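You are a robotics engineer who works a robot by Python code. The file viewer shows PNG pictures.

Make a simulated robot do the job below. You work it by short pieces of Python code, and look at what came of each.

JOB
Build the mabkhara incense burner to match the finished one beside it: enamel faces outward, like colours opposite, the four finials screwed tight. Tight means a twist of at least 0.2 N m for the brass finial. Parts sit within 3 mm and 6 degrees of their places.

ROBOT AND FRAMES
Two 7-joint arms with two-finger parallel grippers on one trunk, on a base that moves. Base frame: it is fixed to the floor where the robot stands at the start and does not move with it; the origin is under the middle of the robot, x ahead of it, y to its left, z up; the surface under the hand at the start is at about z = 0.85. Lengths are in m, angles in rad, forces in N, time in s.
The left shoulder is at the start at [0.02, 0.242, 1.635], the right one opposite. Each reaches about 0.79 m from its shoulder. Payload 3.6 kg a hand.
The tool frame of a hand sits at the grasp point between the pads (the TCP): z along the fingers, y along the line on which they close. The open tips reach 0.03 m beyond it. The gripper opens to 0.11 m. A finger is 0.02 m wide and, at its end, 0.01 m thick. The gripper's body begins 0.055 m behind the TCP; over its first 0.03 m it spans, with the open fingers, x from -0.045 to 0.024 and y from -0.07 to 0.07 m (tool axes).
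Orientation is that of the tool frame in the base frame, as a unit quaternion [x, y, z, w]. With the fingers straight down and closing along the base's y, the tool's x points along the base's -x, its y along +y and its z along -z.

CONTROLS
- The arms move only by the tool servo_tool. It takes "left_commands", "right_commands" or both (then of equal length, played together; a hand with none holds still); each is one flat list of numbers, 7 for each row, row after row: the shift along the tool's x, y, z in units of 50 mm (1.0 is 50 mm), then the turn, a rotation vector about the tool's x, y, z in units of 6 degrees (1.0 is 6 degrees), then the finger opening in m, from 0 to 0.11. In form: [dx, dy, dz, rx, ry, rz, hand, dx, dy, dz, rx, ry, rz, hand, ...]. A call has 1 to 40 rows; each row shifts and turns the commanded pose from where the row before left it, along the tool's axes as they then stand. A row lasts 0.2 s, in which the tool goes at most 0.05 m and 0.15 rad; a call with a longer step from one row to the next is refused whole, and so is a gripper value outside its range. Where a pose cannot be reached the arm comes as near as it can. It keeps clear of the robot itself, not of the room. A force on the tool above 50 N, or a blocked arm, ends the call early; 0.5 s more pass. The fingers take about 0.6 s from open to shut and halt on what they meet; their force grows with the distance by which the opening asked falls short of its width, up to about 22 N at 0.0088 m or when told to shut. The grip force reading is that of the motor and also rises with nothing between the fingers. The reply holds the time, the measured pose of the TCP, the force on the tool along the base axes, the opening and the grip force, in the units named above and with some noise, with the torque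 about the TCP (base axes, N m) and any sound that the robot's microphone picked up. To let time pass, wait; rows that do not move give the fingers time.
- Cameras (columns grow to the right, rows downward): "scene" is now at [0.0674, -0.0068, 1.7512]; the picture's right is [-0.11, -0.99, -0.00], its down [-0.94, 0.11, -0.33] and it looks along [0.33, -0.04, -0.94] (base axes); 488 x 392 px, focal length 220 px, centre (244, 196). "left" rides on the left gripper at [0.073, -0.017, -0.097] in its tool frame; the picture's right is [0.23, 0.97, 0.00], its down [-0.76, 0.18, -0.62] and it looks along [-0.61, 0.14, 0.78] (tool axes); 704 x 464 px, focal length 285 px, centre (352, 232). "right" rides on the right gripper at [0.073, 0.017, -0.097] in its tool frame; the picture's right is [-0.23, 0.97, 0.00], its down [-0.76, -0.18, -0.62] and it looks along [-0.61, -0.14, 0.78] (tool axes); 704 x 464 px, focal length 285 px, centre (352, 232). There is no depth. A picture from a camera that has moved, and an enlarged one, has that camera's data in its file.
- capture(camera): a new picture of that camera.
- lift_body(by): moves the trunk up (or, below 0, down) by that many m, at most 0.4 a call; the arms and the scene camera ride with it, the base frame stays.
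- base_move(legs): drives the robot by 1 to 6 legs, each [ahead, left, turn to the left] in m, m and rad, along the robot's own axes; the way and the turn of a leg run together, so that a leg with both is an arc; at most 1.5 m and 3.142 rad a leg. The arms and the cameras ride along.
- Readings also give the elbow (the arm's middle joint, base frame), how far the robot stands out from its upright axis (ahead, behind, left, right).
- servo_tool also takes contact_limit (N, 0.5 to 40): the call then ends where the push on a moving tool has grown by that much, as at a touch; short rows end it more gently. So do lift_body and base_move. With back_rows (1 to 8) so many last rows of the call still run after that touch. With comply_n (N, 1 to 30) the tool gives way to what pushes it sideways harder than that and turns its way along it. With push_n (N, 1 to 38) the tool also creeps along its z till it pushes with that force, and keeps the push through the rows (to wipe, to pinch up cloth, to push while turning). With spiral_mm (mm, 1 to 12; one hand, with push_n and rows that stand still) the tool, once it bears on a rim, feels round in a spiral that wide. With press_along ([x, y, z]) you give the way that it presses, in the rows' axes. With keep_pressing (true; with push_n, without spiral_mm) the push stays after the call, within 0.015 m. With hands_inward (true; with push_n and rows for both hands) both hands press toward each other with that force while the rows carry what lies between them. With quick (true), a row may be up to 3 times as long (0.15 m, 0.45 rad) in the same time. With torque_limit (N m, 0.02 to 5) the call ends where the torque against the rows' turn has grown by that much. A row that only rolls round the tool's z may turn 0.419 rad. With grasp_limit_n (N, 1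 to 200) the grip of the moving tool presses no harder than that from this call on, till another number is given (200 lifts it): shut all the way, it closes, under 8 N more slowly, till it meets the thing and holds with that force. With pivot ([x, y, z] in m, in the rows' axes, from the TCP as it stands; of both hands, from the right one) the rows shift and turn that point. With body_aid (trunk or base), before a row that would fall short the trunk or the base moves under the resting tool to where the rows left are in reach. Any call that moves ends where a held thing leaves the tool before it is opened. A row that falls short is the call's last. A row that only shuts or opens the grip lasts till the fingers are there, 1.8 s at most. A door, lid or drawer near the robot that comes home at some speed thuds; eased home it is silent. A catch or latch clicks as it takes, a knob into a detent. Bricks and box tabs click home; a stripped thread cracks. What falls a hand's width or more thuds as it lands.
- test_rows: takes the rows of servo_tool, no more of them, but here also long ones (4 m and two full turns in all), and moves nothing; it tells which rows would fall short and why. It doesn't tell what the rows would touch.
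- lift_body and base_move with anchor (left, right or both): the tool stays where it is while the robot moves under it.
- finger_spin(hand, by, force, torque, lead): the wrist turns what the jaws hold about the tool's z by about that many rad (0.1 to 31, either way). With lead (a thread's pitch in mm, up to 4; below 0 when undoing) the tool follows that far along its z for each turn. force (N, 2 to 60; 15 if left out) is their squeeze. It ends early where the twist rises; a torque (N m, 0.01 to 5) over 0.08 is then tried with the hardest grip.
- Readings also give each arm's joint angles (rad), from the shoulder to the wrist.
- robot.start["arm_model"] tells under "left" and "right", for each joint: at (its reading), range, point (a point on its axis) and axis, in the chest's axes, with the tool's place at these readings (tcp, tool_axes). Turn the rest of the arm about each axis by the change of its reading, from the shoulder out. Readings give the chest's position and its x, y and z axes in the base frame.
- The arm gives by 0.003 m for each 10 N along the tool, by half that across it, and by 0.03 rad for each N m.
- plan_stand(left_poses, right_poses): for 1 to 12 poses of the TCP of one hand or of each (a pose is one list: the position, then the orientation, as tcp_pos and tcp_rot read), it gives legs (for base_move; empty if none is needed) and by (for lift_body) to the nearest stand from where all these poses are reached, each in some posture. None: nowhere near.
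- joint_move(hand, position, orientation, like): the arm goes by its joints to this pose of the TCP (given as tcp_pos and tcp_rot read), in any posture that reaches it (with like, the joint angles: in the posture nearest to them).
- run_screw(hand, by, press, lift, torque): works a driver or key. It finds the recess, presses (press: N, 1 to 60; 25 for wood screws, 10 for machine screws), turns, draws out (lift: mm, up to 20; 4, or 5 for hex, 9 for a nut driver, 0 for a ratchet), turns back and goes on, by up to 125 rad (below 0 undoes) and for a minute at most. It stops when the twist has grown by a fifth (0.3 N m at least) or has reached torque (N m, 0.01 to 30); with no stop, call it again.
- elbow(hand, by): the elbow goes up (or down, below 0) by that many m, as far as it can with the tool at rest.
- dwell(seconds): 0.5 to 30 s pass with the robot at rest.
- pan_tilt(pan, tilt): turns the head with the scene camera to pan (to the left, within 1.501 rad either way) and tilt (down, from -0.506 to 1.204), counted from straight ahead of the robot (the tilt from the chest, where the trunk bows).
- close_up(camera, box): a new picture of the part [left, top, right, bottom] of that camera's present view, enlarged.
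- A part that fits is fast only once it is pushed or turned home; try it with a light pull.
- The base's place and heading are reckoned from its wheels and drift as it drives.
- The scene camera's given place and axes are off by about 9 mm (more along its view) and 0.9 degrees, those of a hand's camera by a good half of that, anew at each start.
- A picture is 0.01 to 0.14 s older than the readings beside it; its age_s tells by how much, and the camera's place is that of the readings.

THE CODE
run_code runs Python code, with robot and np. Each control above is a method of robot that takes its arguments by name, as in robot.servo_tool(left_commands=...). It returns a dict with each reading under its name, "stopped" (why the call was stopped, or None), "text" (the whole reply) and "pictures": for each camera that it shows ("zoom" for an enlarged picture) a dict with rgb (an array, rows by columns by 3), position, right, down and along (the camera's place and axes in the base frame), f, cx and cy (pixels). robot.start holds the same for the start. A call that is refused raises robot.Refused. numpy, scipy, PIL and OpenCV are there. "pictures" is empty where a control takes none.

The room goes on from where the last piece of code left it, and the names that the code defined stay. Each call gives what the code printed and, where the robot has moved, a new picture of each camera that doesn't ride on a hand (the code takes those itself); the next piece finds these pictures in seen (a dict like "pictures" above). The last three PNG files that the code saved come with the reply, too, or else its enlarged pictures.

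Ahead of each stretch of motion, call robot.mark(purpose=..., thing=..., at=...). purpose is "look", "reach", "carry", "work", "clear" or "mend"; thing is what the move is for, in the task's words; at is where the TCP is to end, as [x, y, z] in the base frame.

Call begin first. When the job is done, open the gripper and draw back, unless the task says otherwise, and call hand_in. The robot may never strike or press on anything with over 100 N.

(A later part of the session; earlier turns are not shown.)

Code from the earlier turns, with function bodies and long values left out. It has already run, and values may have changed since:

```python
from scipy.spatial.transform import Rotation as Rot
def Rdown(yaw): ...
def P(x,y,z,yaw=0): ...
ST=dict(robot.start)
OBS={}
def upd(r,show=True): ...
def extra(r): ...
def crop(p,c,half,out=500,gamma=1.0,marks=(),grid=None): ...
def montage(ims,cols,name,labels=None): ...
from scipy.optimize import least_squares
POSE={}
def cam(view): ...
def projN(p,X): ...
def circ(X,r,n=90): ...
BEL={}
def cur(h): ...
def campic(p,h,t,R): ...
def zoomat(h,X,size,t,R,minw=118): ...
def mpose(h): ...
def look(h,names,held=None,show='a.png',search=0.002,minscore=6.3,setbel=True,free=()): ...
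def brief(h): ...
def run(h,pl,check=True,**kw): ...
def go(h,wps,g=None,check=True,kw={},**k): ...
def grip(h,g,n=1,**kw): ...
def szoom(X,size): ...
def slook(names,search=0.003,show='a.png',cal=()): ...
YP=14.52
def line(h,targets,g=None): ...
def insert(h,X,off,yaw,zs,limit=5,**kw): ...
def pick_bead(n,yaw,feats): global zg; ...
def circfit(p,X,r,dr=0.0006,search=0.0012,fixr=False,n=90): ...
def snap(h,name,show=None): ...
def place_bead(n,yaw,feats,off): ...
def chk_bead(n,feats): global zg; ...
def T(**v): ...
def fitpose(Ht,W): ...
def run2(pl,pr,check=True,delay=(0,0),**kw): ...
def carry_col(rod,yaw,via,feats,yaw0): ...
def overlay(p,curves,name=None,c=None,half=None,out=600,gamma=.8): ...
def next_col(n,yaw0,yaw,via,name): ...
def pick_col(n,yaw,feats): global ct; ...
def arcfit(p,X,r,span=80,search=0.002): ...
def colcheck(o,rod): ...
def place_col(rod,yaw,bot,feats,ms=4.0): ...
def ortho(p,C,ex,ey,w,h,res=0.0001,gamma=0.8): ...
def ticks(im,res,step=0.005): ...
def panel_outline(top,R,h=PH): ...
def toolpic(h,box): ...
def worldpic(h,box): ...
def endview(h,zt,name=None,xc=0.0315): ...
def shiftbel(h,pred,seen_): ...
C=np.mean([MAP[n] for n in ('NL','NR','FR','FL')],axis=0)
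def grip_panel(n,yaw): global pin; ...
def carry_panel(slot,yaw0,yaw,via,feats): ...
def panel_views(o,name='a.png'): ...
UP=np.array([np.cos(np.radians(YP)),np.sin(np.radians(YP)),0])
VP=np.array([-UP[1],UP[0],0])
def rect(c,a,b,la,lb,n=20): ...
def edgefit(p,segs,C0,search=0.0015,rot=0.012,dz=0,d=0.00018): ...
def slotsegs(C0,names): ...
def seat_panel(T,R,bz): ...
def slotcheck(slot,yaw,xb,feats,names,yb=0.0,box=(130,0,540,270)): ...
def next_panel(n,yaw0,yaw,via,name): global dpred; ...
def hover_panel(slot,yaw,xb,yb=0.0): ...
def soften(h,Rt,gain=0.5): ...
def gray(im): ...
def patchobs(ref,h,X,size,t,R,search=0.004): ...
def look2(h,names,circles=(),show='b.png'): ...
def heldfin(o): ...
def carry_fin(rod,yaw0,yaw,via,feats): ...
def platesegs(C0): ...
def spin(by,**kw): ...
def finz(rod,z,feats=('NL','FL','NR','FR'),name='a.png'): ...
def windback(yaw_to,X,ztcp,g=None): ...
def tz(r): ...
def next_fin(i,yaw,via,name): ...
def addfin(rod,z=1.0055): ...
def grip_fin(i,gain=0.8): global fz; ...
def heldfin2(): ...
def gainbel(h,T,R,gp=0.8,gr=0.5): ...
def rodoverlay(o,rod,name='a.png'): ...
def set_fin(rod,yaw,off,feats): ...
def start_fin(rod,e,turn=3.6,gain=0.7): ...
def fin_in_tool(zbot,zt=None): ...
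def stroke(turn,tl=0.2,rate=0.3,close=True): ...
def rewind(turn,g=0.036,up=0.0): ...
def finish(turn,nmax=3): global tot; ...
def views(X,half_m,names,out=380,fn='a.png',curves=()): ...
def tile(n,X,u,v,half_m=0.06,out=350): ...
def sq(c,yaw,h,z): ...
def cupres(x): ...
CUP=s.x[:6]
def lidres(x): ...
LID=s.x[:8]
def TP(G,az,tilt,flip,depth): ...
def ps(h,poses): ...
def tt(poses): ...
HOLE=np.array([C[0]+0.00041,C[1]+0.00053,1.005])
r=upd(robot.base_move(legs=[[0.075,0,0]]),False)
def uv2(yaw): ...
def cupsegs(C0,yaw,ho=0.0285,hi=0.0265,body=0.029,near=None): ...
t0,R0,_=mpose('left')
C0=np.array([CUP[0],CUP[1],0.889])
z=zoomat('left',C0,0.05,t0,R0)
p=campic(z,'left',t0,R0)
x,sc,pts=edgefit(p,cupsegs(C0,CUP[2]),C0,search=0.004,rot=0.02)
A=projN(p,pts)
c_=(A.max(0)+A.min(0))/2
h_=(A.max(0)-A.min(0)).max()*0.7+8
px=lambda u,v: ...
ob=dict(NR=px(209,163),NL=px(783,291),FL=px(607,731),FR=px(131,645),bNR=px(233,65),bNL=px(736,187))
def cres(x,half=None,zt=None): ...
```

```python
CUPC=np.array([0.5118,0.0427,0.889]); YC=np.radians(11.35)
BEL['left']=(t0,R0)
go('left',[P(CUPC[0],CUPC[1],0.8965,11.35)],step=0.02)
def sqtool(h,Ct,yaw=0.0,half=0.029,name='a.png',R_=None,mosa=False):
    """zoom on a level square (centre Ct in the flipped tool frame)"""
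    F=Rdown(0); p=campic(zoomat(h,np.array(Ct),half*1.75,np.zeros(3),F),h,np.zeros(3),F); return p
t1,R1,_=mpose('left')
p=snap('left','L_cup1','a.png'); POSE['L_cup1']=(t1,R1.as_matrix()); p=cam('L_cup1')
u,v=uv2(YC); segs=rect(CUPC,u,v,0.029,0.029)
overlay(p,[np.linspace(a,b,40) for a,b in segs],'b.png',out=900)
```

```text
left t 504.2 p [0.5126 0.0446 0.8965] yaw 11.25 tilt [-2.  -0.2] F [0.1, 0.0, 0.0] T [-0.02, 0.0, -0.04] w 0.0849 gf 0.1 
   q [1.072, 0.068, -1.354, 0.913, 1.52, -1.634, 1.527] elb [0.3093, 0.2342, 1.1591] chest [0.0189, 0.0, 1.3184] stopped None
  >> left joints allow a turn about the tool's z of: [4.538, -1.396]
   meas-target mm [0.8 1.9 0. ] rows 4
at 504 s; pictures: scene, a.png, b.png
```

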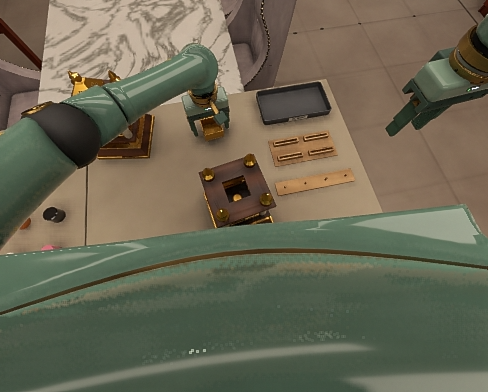

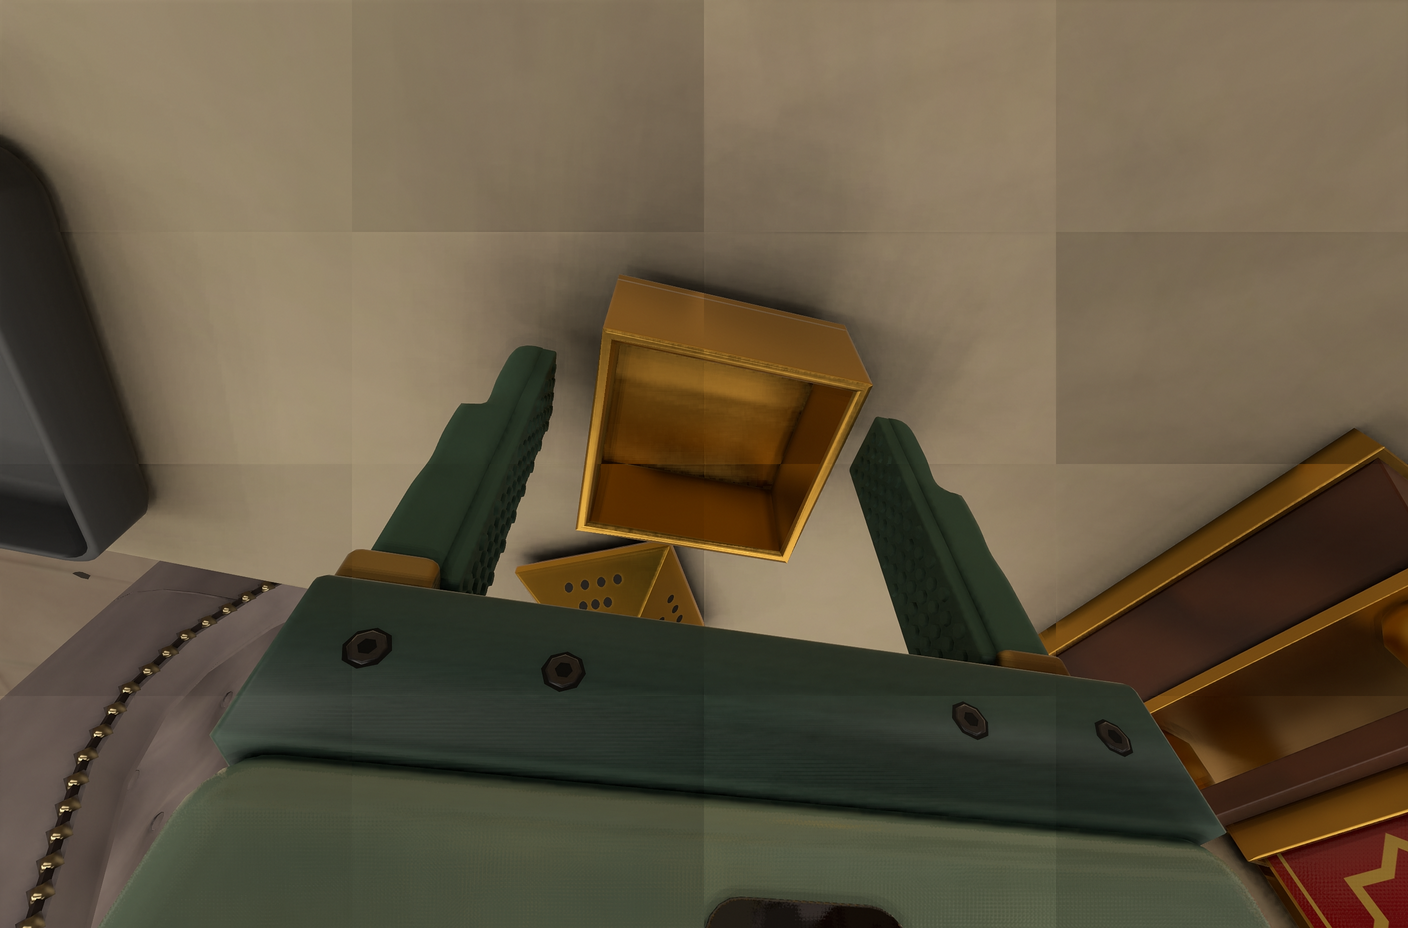

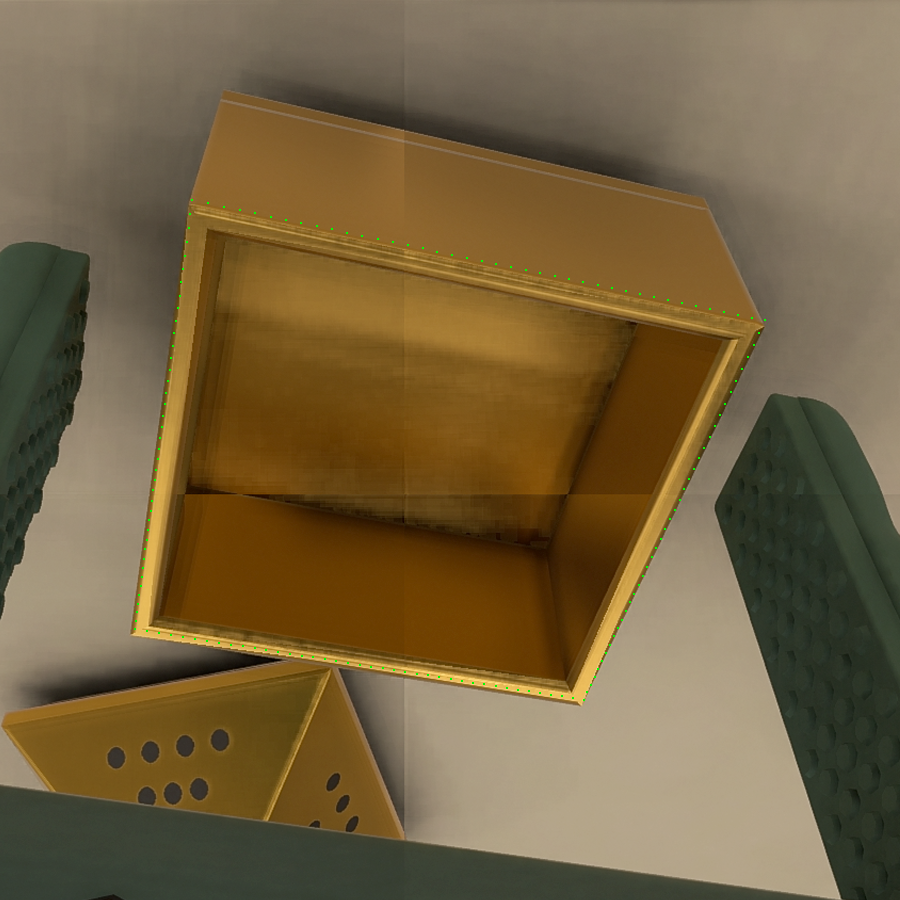

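```python
A=projN(p,np.vstack([np.linspace(a,b,40) for a,b in segs])); c_=(A.max(0)+A.min(0))/2; h_=(A.max(0)-A.min(0)).max()*0.7+8
ob=dict(NR=px(190,206),NL=px(764,325),FL=px(582,706),FR=px(130,634),bNR=px(226,89),bNL=px(705,197))
for kw,x3 in ((dict(zt=0.889),0.0286),(dict(half=0.029),0.889)):
    s=least_squares(cres,[0.512,0.042,0.2,x3,0.029],kwargs=kw,x_scale=1e-3); print(kw,s.x*1000,np.degrees(s.x[2]),np.abs(s.fun).max())
cc=s.x; d=np.array([cc[0]-t1[0],cc[1]-t1[1],0]); print(d*1000,t1)
BEL['left']=(t1,R1); tt_=t1+d*0.8
run('left',[(tt_,R1,0.075),(tt_,R1,0.0)],False)
t2,R2,_=mpose('left'); BEL['left']=(t2,R2)
F=Rdown(0); Ct=np.array([0,0,cc[3]-t2[2]]); print(Ct)
pz=campic(zoomat('left',Ct,0.05,np.zeros(3),F),'left',np.zeros(3),F)
segs=rect(Ct,*uv2(0),0.029,0.029); cv=[np.linspace(a,b,40) for a,b in segs]
overlay(pz,cv,'b.png',out=1000)
```

```text
{'zt': 0.889} [512.5913  42.8166 196.1299  29.2     30.5292] 11.23741460487024 1.418739977586256
{'half': 0.029} [512.0686  42.5616 196.1299 889.7322  30.32  ] 11.237414597021269 1.4187399179727436
[-0.9954 -2.1705  0.    ] [0.5131 0.0447 0.8962]
left t 505.2 p [0.513  0.0409 0.8957] yaw 11.25 tilt [-0.2  2. ] F [-1.1, 0.9, 1.1] T [0.01, 0.0, 0.04] w 0.0577 gf 22.0 
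   q [1.072, 0.063, -1.356, 0.913, 1.517, -1.634, 1.532] elb [0.3068, 0.2336, 1.1543] chest [0.0186, 0.0001, 1.3184] stopped None
  >> left joints allow a turn about the tool's z of: [4.538, -1.396]
   meas-target mm [ 0.7 -2.1 -0.5] rows 2
[ 0.      0.     -0.0055]
at 505 s; pictures: scene, b.png
```

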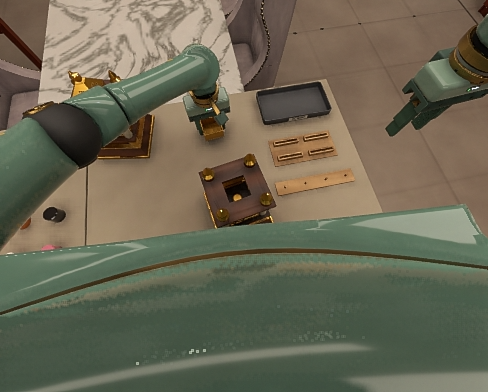

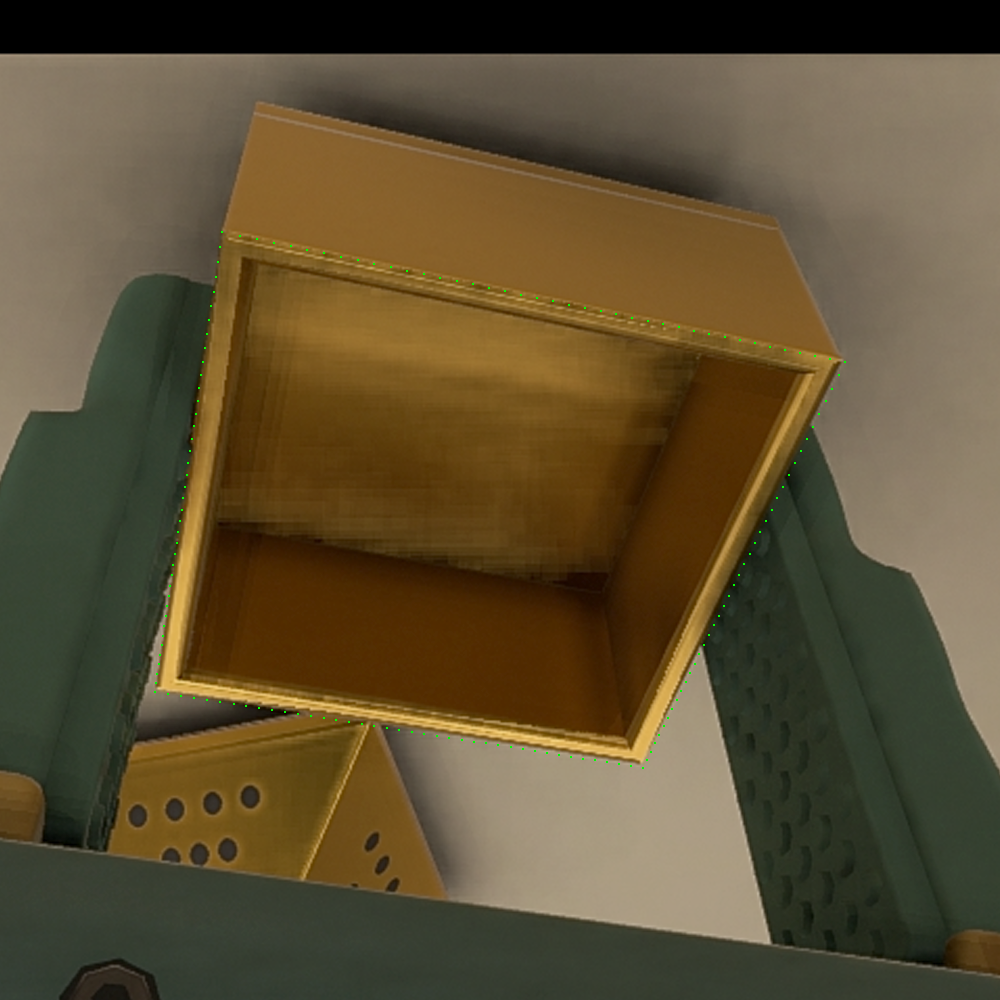

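```python
robot.mark(purpose='carry',thing='brass cup into the top plate',at=[float(HOLE[0]),float(HOLE[1]),1.041])
YH=np.degrees(YP) if YP<1 else YP; print(YH)
yw=YH-90
go('left',[P(t2[0],t2[1],0.95,8),P(0.42,0.02,1.11,-30),P(0.30,-0.005,1.125,yw+10),P(HOLE[0],HOLE[1],1.115,yw),P(HOLE[0],HOLE[1],1.10,yw)],step=0.04,rstep=0.13,blend=0.02)
ALLF=['finNL','tipNL','finFL','tipFL','finNR','tipNR','finFR','tipFR']
o=look('left',ALLF,show='b.png',search=0.005,minscore=5.0)
p=snap('left','L_cup2','a.png')
```

```text
14.52
left t 508.5 p [ 0.2593 -0.0129  1.0989] yaw -75.30 tilt [-1.6  1.2] F [0.3, 1.1, -1.6] T [0.03, 0.0, 0.0] w 0.0577 gf 21.9 
   q [1.339, 0.148, -1.447, 2.149, 2.18, -2.246, 1.452] elb [0.3403, 0.2607, 1.2304] chest [0.0178, 0.0009, 1.3175] stopped None
  >> left joints allow a turn about the tool's z of: [4.538, -0.349]
   meas-target mm [-0.8 -2.1 -1.1] rows 14
loc [ 0.2596 -0.0127  1.0991] yaw -75.13 tilt [-1.6884  1.4156] | vs meas mm [ 0.3526 -0.4422  0.7367] mrad [-0.1847 -0.0715  3.0706]
    vs belief mm [-0.4422 -1.9418 -0.8628] mrad [1.4207 1.6841 6.077 ]
    res px {'finNL': [-0.1, 0.1], 'tipNL': [-0.0, -0.0], 'finFL': [0.1, 0.0], 'tipFL': [0.1, -0.1]}
at 508 s; pictures: scene, b.png, a.png
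```

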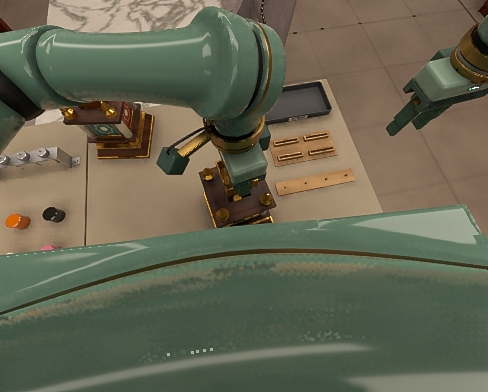

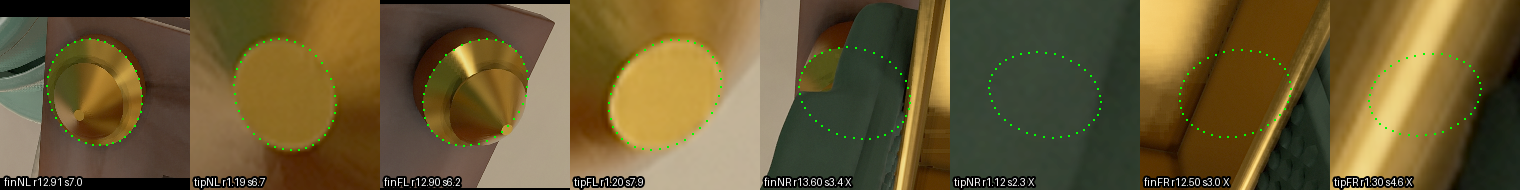

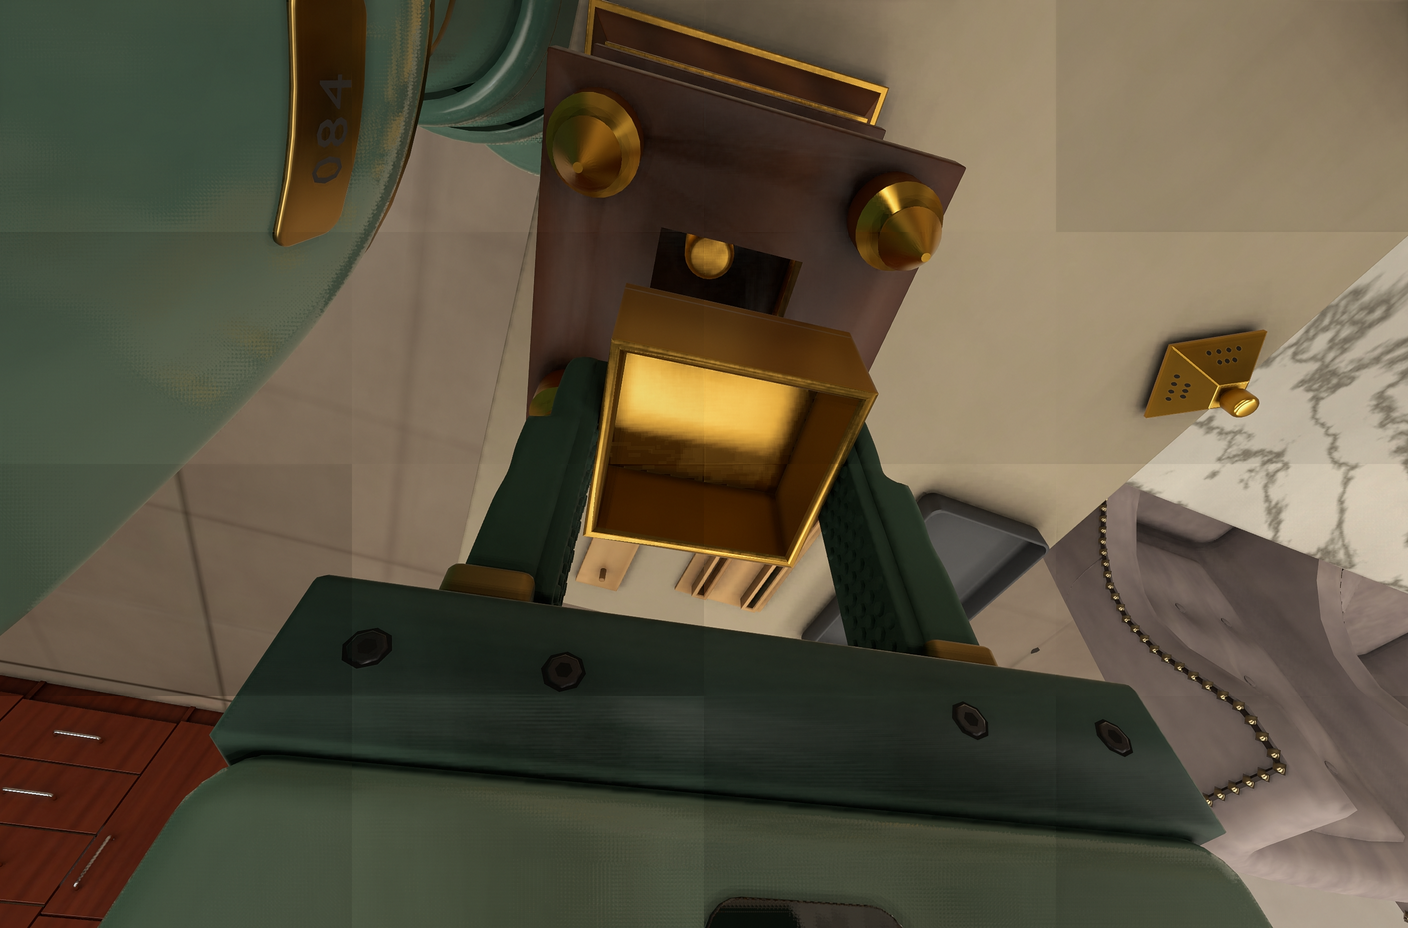

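```python
def toolpic(name,h='left'):
    return campic(OBS[name],h,np.zeros(3),Rdown(0))
pt=toolpic('L_cup2'); top=sq([0,0],0,0.0292,-0.0065); bot=sq([0,0],0,0.0292,-0.0365)
pts6={**top,'bNR':bot['NR'],'bNL':bot['NL']}; ctr={k:projN(pt,X) for k,X in pts6.items()}
ims=[crop(pt,ctr[k],30,400,gamma=.6,marks=[ctr[k]]) for k in ctr]; montage(ims,3,'a.png',list(ctr))
print(ctr, pt['f'])
C0=HOLE.copy(); segs=rect(C0,UP,VP,0.02445,0.02445); overlay(p,[np.linspace(a,b,40) for a,b in segs],'b.png',out=700)
```

```text
{'NL': array([1759.956 ,  783.8239]), 'FL': array([1585.2291, 1135.181 ]), 'FR': array([1164.2191, 1069.3505]), 'NR': array([1222.3987,  671.1024]), 'bNR': array([1252.1912,  560.6509]), 'bNL': array([1702.0872,  661.8909])} 1138.4
at 508 s; pictures: a.png, b.png
```

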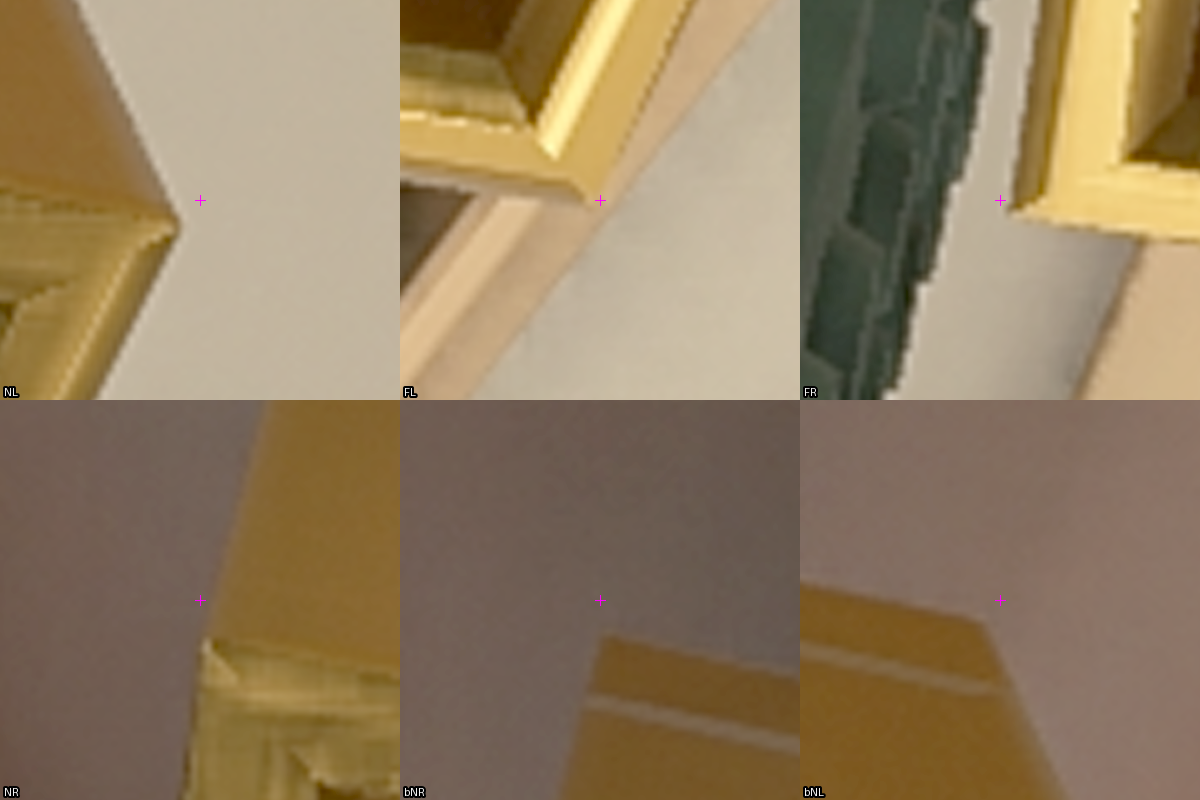

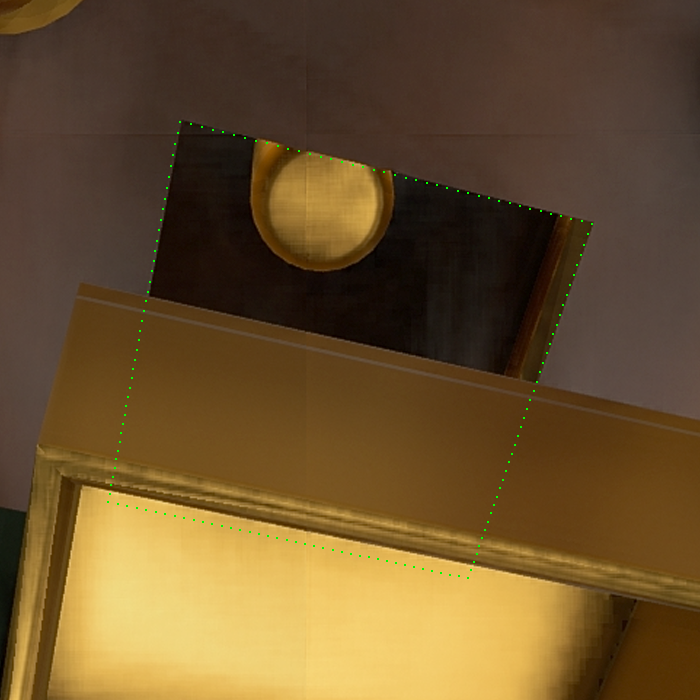

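```python
pk=dict(NL=(179,225),FL=(194,205),FR=(209,210),NR=(204,240),bNR=(202,234),bNL=(186,221))
obs6={k:ctr[k]+(np.array(v)-200)*60/400 for k,v in pk.items()}
def heldres(x,half,tilt):
    top=sq([0,0],0,half,0); bot=sq([0,0],0,half,-x[4]); Q=Rot.from_rotvec([x[5]*tilt,x[6]*tilt,x[3]])
    return np.concatenate([projN(pt,Q.apply(bot[k[1:]] if k[0]=='b' else top[k])+x[:3])-uv for k,uv in obs6.items()])
for half in (0.0288,0.029,0.0292,0.0294):
    for tilt in (0,1):
        s=least_squares(heldres,[0,0,-0.0065,0,0.029,0,0],args=(half,tilt),x_scale=1e-3); print(half,tilt,np.round(s.x*1000,2),np.abs(s.fun).max().round(2))
```

```text
0.0288 0 [-0.33 -0.16 -5.57  1.61 29.7   0.    0.  ] 0.43
0.0288 1 [-0.34 -0.17 -5.56  1.67 29.65 -0.13  1.93] 0.23
0.029 0 [ 0.24 -0.   -6.3   1.61 29.9   0.    0.  ] 0.43
0.029 1 [ 0.24 -0.01 -6.29  1.67 29.85 -0.13  1.93] 0.23
0.0292 0 [ 0.82  0.16 -7.03  1.61 30.11  0.    0.  ] 0.43
0.0292 1 [ 0.82  0.16 -7.02  1.67 30.06 -0.13  1.93] 0.23
0.0294 0 [ 1.39  0.32 -7.76  1.61 30.31  0.    0.  ] 0.43
0.0294 1 [ 1.39  0.32 -7.75  1.67 30.26 -0.13  1.93] 0.23
at 508 s; pictures: none, as the robot has not moved
```

```python
Rc_=Rdown(np.radians(yw)-0.0016); offc=np.array([-0.00024,0,0])   # tool frame
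Tt=HOLE-Rc_.apply(offc)
gainbel('left',Tt,Rc_)
run('left',line('left',[([Tt[0],Tt[1],z],Rc_) for z in (1.082,1.064,1.0545)]))
LF=['finNL','tipNL','finFL','tipFL']
o=look('left',LF,show='b.png',search=0.003,minscore=4.8)
def cuperr(o):
    e=o['t']+o['R'].apply([-0.00024,0,0.0452])-HOLE; print('spigot - hole mm',e*1000,'rot mrad',(o['R']*Rc_.inv()).as_rotvec()*1000); return e
e=cuperr(o)
```

```text
left t 509.8 p [ 0.2584 -0.0112  1.0555] yaw -75.30 tilt [-1.6  1.2] F [-0.3, -0.4, -1.0] T [0.01, -0.04, 0.01] w 0.0577 gf 22.0 
   q [1.19, 0.166, -1.482, 2.121, 2.023, -2.264, 1.396] elb [0.324, 0.2638, 1.1883] chest [0.0187, -0.0008, 1.3208] stopped None
  >> left joints allow a turn about the tool's z of: [4.538, -0.349]
   meas-target mm [-1.6 -0.7  1. ] rows 3
loc [ 0.2594 -0.0117  1.0542] yaw -75.07 tilt [-1.3613  1.7631] | vs meas mm [ 0.3603 -0.9577 -0.9626] mrad [-0.7152  0.2224  4.3111]
    vs belief mm [-0.63   -1.1628 -0.2983] mrad [1.769  1.3536 8.6753]
    res px {'finNL': [0.0, 0.1], 'tipNL': [0.0, 0.0], 'finFL': [0.0, -0.0], 'tipFL': [-0.1, -0.1]}
spigot - hole mm [-0.6895 -1.0826  4.0013] rot mrad [1.769  1.3536 8.6753]
at 510 s; pictures: scene, b.png
```

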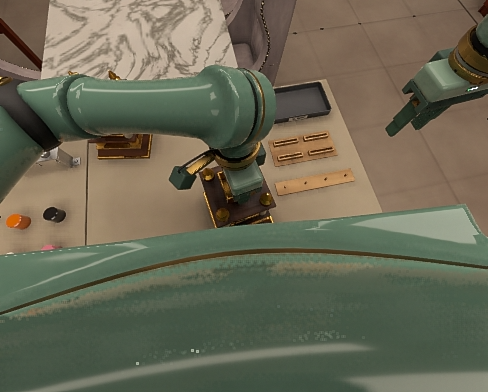

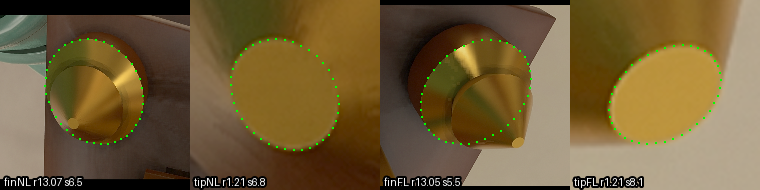

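```python
gainbel('left',Tt,Rc_,0.8,0.8)
run('left',line('left',[([Tt[0],Tt[1],z],Rc_) for z in (1.0525,1.051,1.0495,1.048,1.046,1.044,1.0425,1.041,1.0395)]),contact_limit=3.5)
o=look('left',LF,show='b.png',search=0.003,minscore=4.8); e=cuperr(o)
```

```text
left t 511.9 p [ 0.2591 -0.0111  1.0417] yaw -75.78 tilt [5.3 3.5] F [0.2, -0.8, -1.0] T [0.0, 0.03, -0.02] w 0.0577 gf 21.7 
   q [1.152, 0.176, -1.492, 2.112, 1.969, -2.26, 1.361] elb [0.3157, 0.2672, 1.1792] chest [0.0187, -0.0008, 1.3208] stopped None
  >> left joints allow a turn about the tool's z of: [4.538, -0.349]
   meas-target mm [-0.9 -0.6  2.2] rows 9
loc [ 0.2605 -0.0104  1.0411] yaw -75.59 tilt [5.7589 1.2893] | vs meas mm [ 1.0558  0.1749 -0.465 ] mrad [-1.2822 -0.3223  3.6511]
    vs belief mm [0.5017 0.1748 1.5794] mrad [ 1.29   -5.7587 -0.2408]
    res px {'finNL': [-0.0, 0.4], 'tipNL': [0.0, -0.2], 'finFL': [0.0, 0.1], 'tipFL': [0.0, -0.2]}
spigot - hole mm [ 0.7619  0.2331 -9.1198] rot mrad [ 1.29   -5.7587 -0.2408]
at 512 s; pictures: scene, b.png
```

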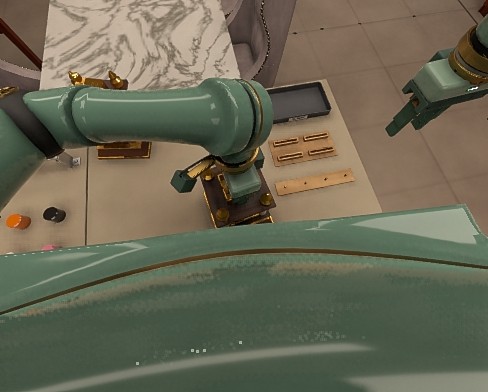

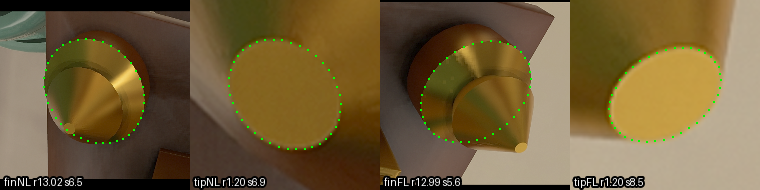

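```python
robot.mark(purpose='clear',thing='brass cup',at=[float(HOLE[0]),float(HOLE[1]),1.105])
grip('left',0.072)
t,R=cur('left')
go('left',[P(t[0],t[1],1.105,yw)],step=0.035)
o=look('left',ALLF,show='b.png',search=0.003,minscore=5.0)
p=snap('left','L_cup3','a.png')
top=sq(HOLE[:2],np.radians(yw),0.029,1.035); bot=sq(HOLE[:2],np.radians(yw),0.029,1.005)
pts6={**top,'bNR':bot['NR'],'bNL':bot['NL']}; ctr={k:projN(p,X) for k,X in pts6.items()}
ims=[crop(p,ctr[k],30,400,gamma=.6,marks=[ctr[k]]) for k in ctr]; montage(ims,3,'c.png',list(ctr))
```

```text
left t 512.5 p [ 0.2596 -0.0114  1.0414] yaw -75.78 tilt [5.3 3.5] F [1.0, 0.1, 0.4] T [-0.01, -0.02, -0.02] w 0.0725 gf 0.1 
   q [1.152, 0.175, -1.492, 2.11, 1.967, -2.258, 1.36] elb [0.3157, 0.2672, 1.1792] chest [0.0187, -0.0008, 1.3208] stopped None
  >> left_mean force: [-0.08, -0.13, -0.27]
  >> right_mean force: [-0.07, -0.1, 0.02]
  >> left joints allow a turn about the tool's z of: [4.538, -0.349]
   meas-target mm [-0.9 -1.   0.3] rows 1
left t 513.6 p [ 0.2608 -0.0102  1.1052] yaw -75.78 tilt [0. 0.] F [0.0, -0.8, 0.3] T [-0.02, -0.02, -0.02] w 0.0725 gf 0.1 
   q [1.354, 0.155, -1.436, 2.154, 2.197, -2.248, 1.445] elb [0.3384, 0.2602, 1.2382] chest [0.0173, 0.0004, 1.3193] stopped None
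  >> left joints allow a turn about the tool's z of: [4.538, -0.349]
   meas-target mm [0.3 0.2 0.2] rows 3
loc [ 0.2605 -0.0098  1.1049] yaw -75.54 tilt [-0.3428 -0.6944] | vs meas mm [-0.1563  0.341  -0.1249] mrad [-0.7653 -0.4207  4.762 ]
    vs belief mm [-0.0261  0.5871 -0.056 ] mrad [-0.6945  0.3425 -0.992 ]
    res px {'finNL': [0.0, 0.1], 'tipNL': [0.0, -0.1], 'finFL': [-0.0, -0.1], 'tipFL': [-0.1, -0.1], 'finFR': [0.1, 0.1], 'tipFR': [-0.0, 0.1]}
at 514 s; pictures: scene, b.png, a.png, c.png
```

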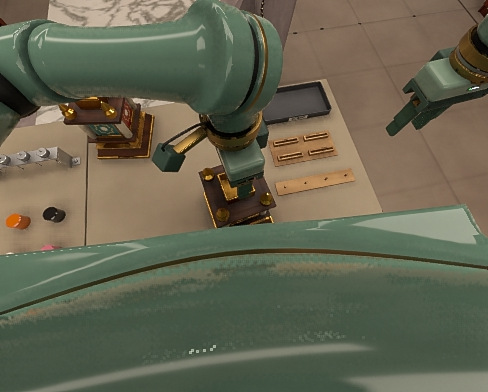

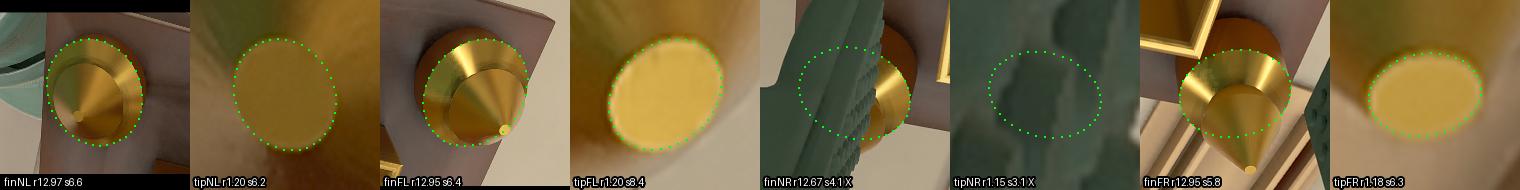

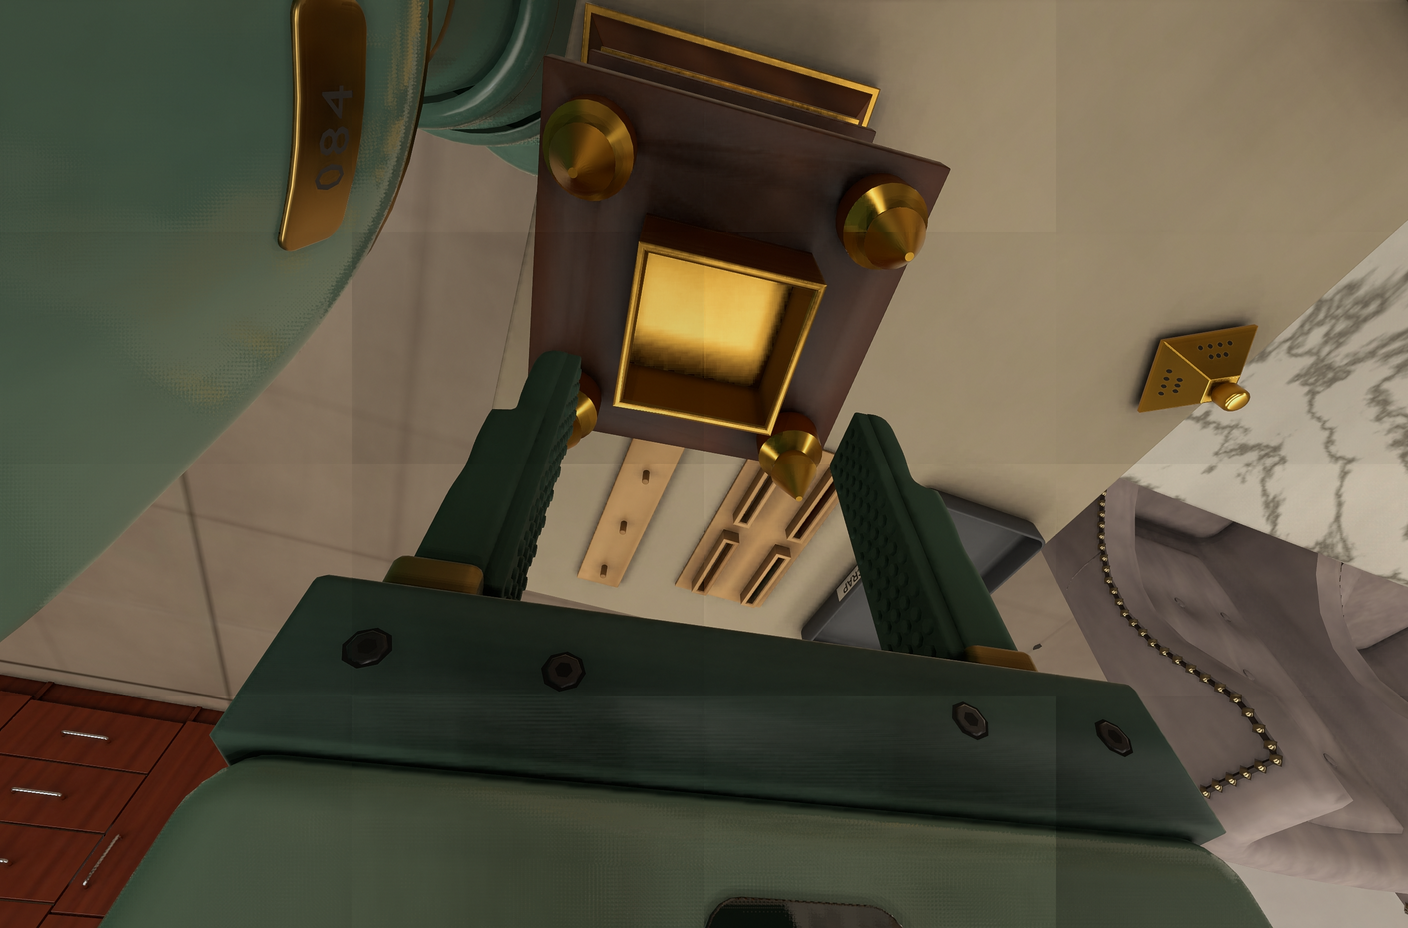

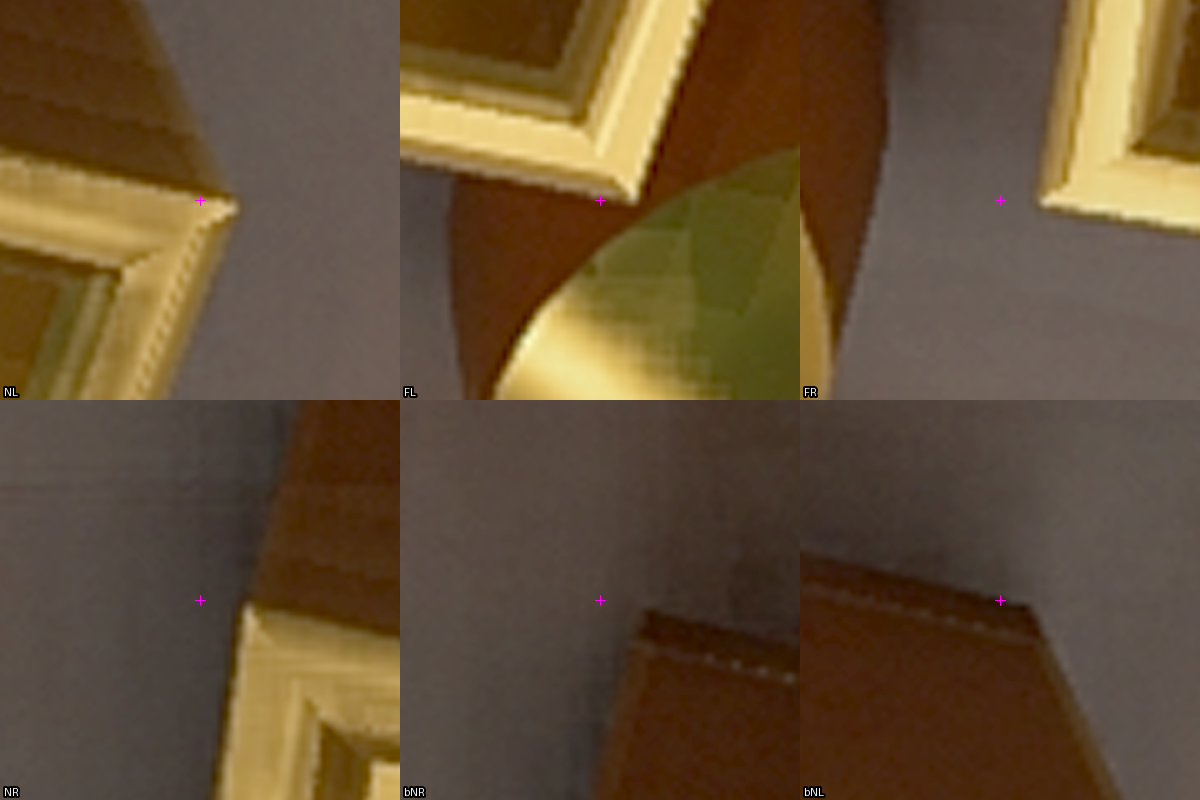

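```python
pk=dict(NL=(239,207),FL=(237,205),FR=(238,205),NR=(245,204),bNR=(246,208),bNL=(231,206))
obs6={k:ctr[k]+(np.array(v)-200)*60/400 for k,v in pk.items()}
def wres(x):
    top=sq(x[:2],x[3],0.029,x[2]); bot=sq(x[:2],x[3],0.029,x[2]-0.0299)
    return np.concatenate([projN(p,bot[k[1:]] if k[0]=='b' else top[k])-uv for k,uv in obs6.items()])
s=least_squares(wres,[HOLE[0],HOLE[1],1.035,np.radians(yw)],x_scale=1e-3); print(s.x,np.degrees(s.x[3]),np.abs(s.fun).max(),'from C mm',(s.x[:2]-C[:2])*1000)
CUPS=s.x.copy()
ortho(p,[CUPS[0],CUPS[1],CUPS[2]],np.append(-VP[:2],0),np.append(-UP[:2],0),0.07,0.07).save('a.png')
LID2=np.array([LID[0]+0.001,LID[1]+0.002]); az=-45; tl=20
off=np.zeros(3)
G=lambda z:[LID2[0],LID2[1],z]
print(tt([TP([0.42,0.02,1.09],-60,10,False,0.03),TP(G(0.97),az,tl,False,0.03),TP(G(0.925),az,tl,False,0.03),TP(G(0.887),az,tl,False,0.03),TP(G(0.95),az,tl,False,0.03),TP([0.42,0.02,1.12],az-12,tl,False,0.03),TP([C[0],C[1],1.12],az-23.6,tl,False,0.03),TP([C[0],C[1],1.062],az-23.6,tl,False,0.03)]))
```

```text
[ 0.261  -0.0105  1.0348 -1.3175] -75.48589825427587 0.8773010501083718 from C mm [1.3688 0.8015]
every row is in reach
at 514 s; pictures: scene, a.png
```

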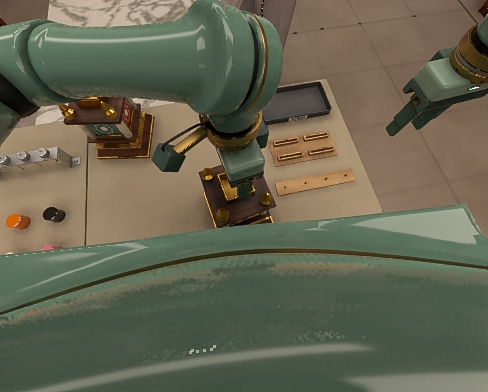

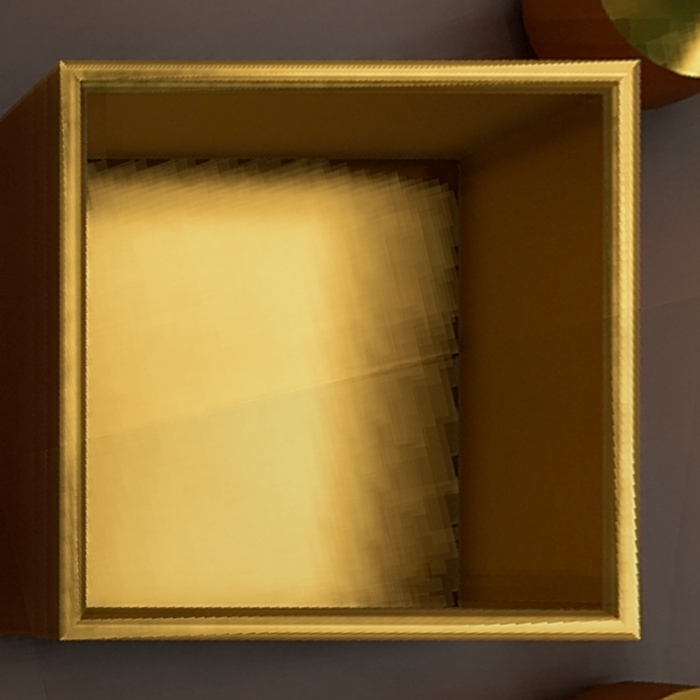

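```python
q_=TP(G(0.887),az,tl,False,0.03)
robot.mark(purpose='reach',thing='lid by its knob',at=[float(v) for v in q_[:3]])
go('left',[TP([0.40,0.012,1.075],-63,9,False,0.03),TP([LID2[0]-0.02,LID2[1],0.975],az,tl,False,0.03),TP(G(0.94),az,tl,False,0.03),TP(G(0.918),az,tl,False,0.03)],g=0.04,step=0.04,rstep=0.13,blend=0.03)
t0,R0,_=mpose('left'); BEL['left']=(t0,R0)
p=snap('left','L_lid1','a.png')
def lidpts(x,hb=0.029,zb=0.8605,ht=0.0083,zt=0.8835):
    b=sq(x[:2],x[2],hb,zb); t=sq(x[:2],x[2],ht,zt); return b,t
def lidcurves(x,**k):
    b,t=lidpts(x,**k); ks=['NL','FL','FR','NR']; cv=[]
    for i in range(4): cv+=[np.linspace(b[ks[i]],b[ks[(i+1)%4]],30),np.linspace(t[ks[i]],t[ks[(i+1)%4]],10),np.linspace(b[ks[i]],t[ks[i]],20)]
    return cv
cv=lidcurves([LID2[0],LID2[1],LID[2]])+[circ(np.array([LID2[0],LID2[1],0.896]),0.007,24)]
A=projN(p,np.vstack(cv)); c_=(A.max(0)+A.min(0))/2; h_=(A.max(0)-A.min(0)).max()*0.62
overlay(p,cv,'b.png',c=c_,half=h_,out=1100,gamma=.9)
```

```text
left t 516.4 p [0.6063 0.056  0.9448] yaw -45.46 tilt [ 236.6 -246.4] F [0.4, 0.3, -0.4] T [-0.03, 0.02, -0.04] w 0.0407 gf 0.1 
   q [1.023, 0.056, -0.892, 0.812, 1.216, -1.419, 0.15] elb [0.3056, 0.237, 1.1546] chest [0.0174, 0.0006, 1.3194] stopped None
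  >> left joints allow a turn about the tool's z of: [3.142, -2.967]
   meas-target mm [ 1.4 -1.4 -1.4] rows 12
at 516 s; pictures: scene, a.png, b.png
```

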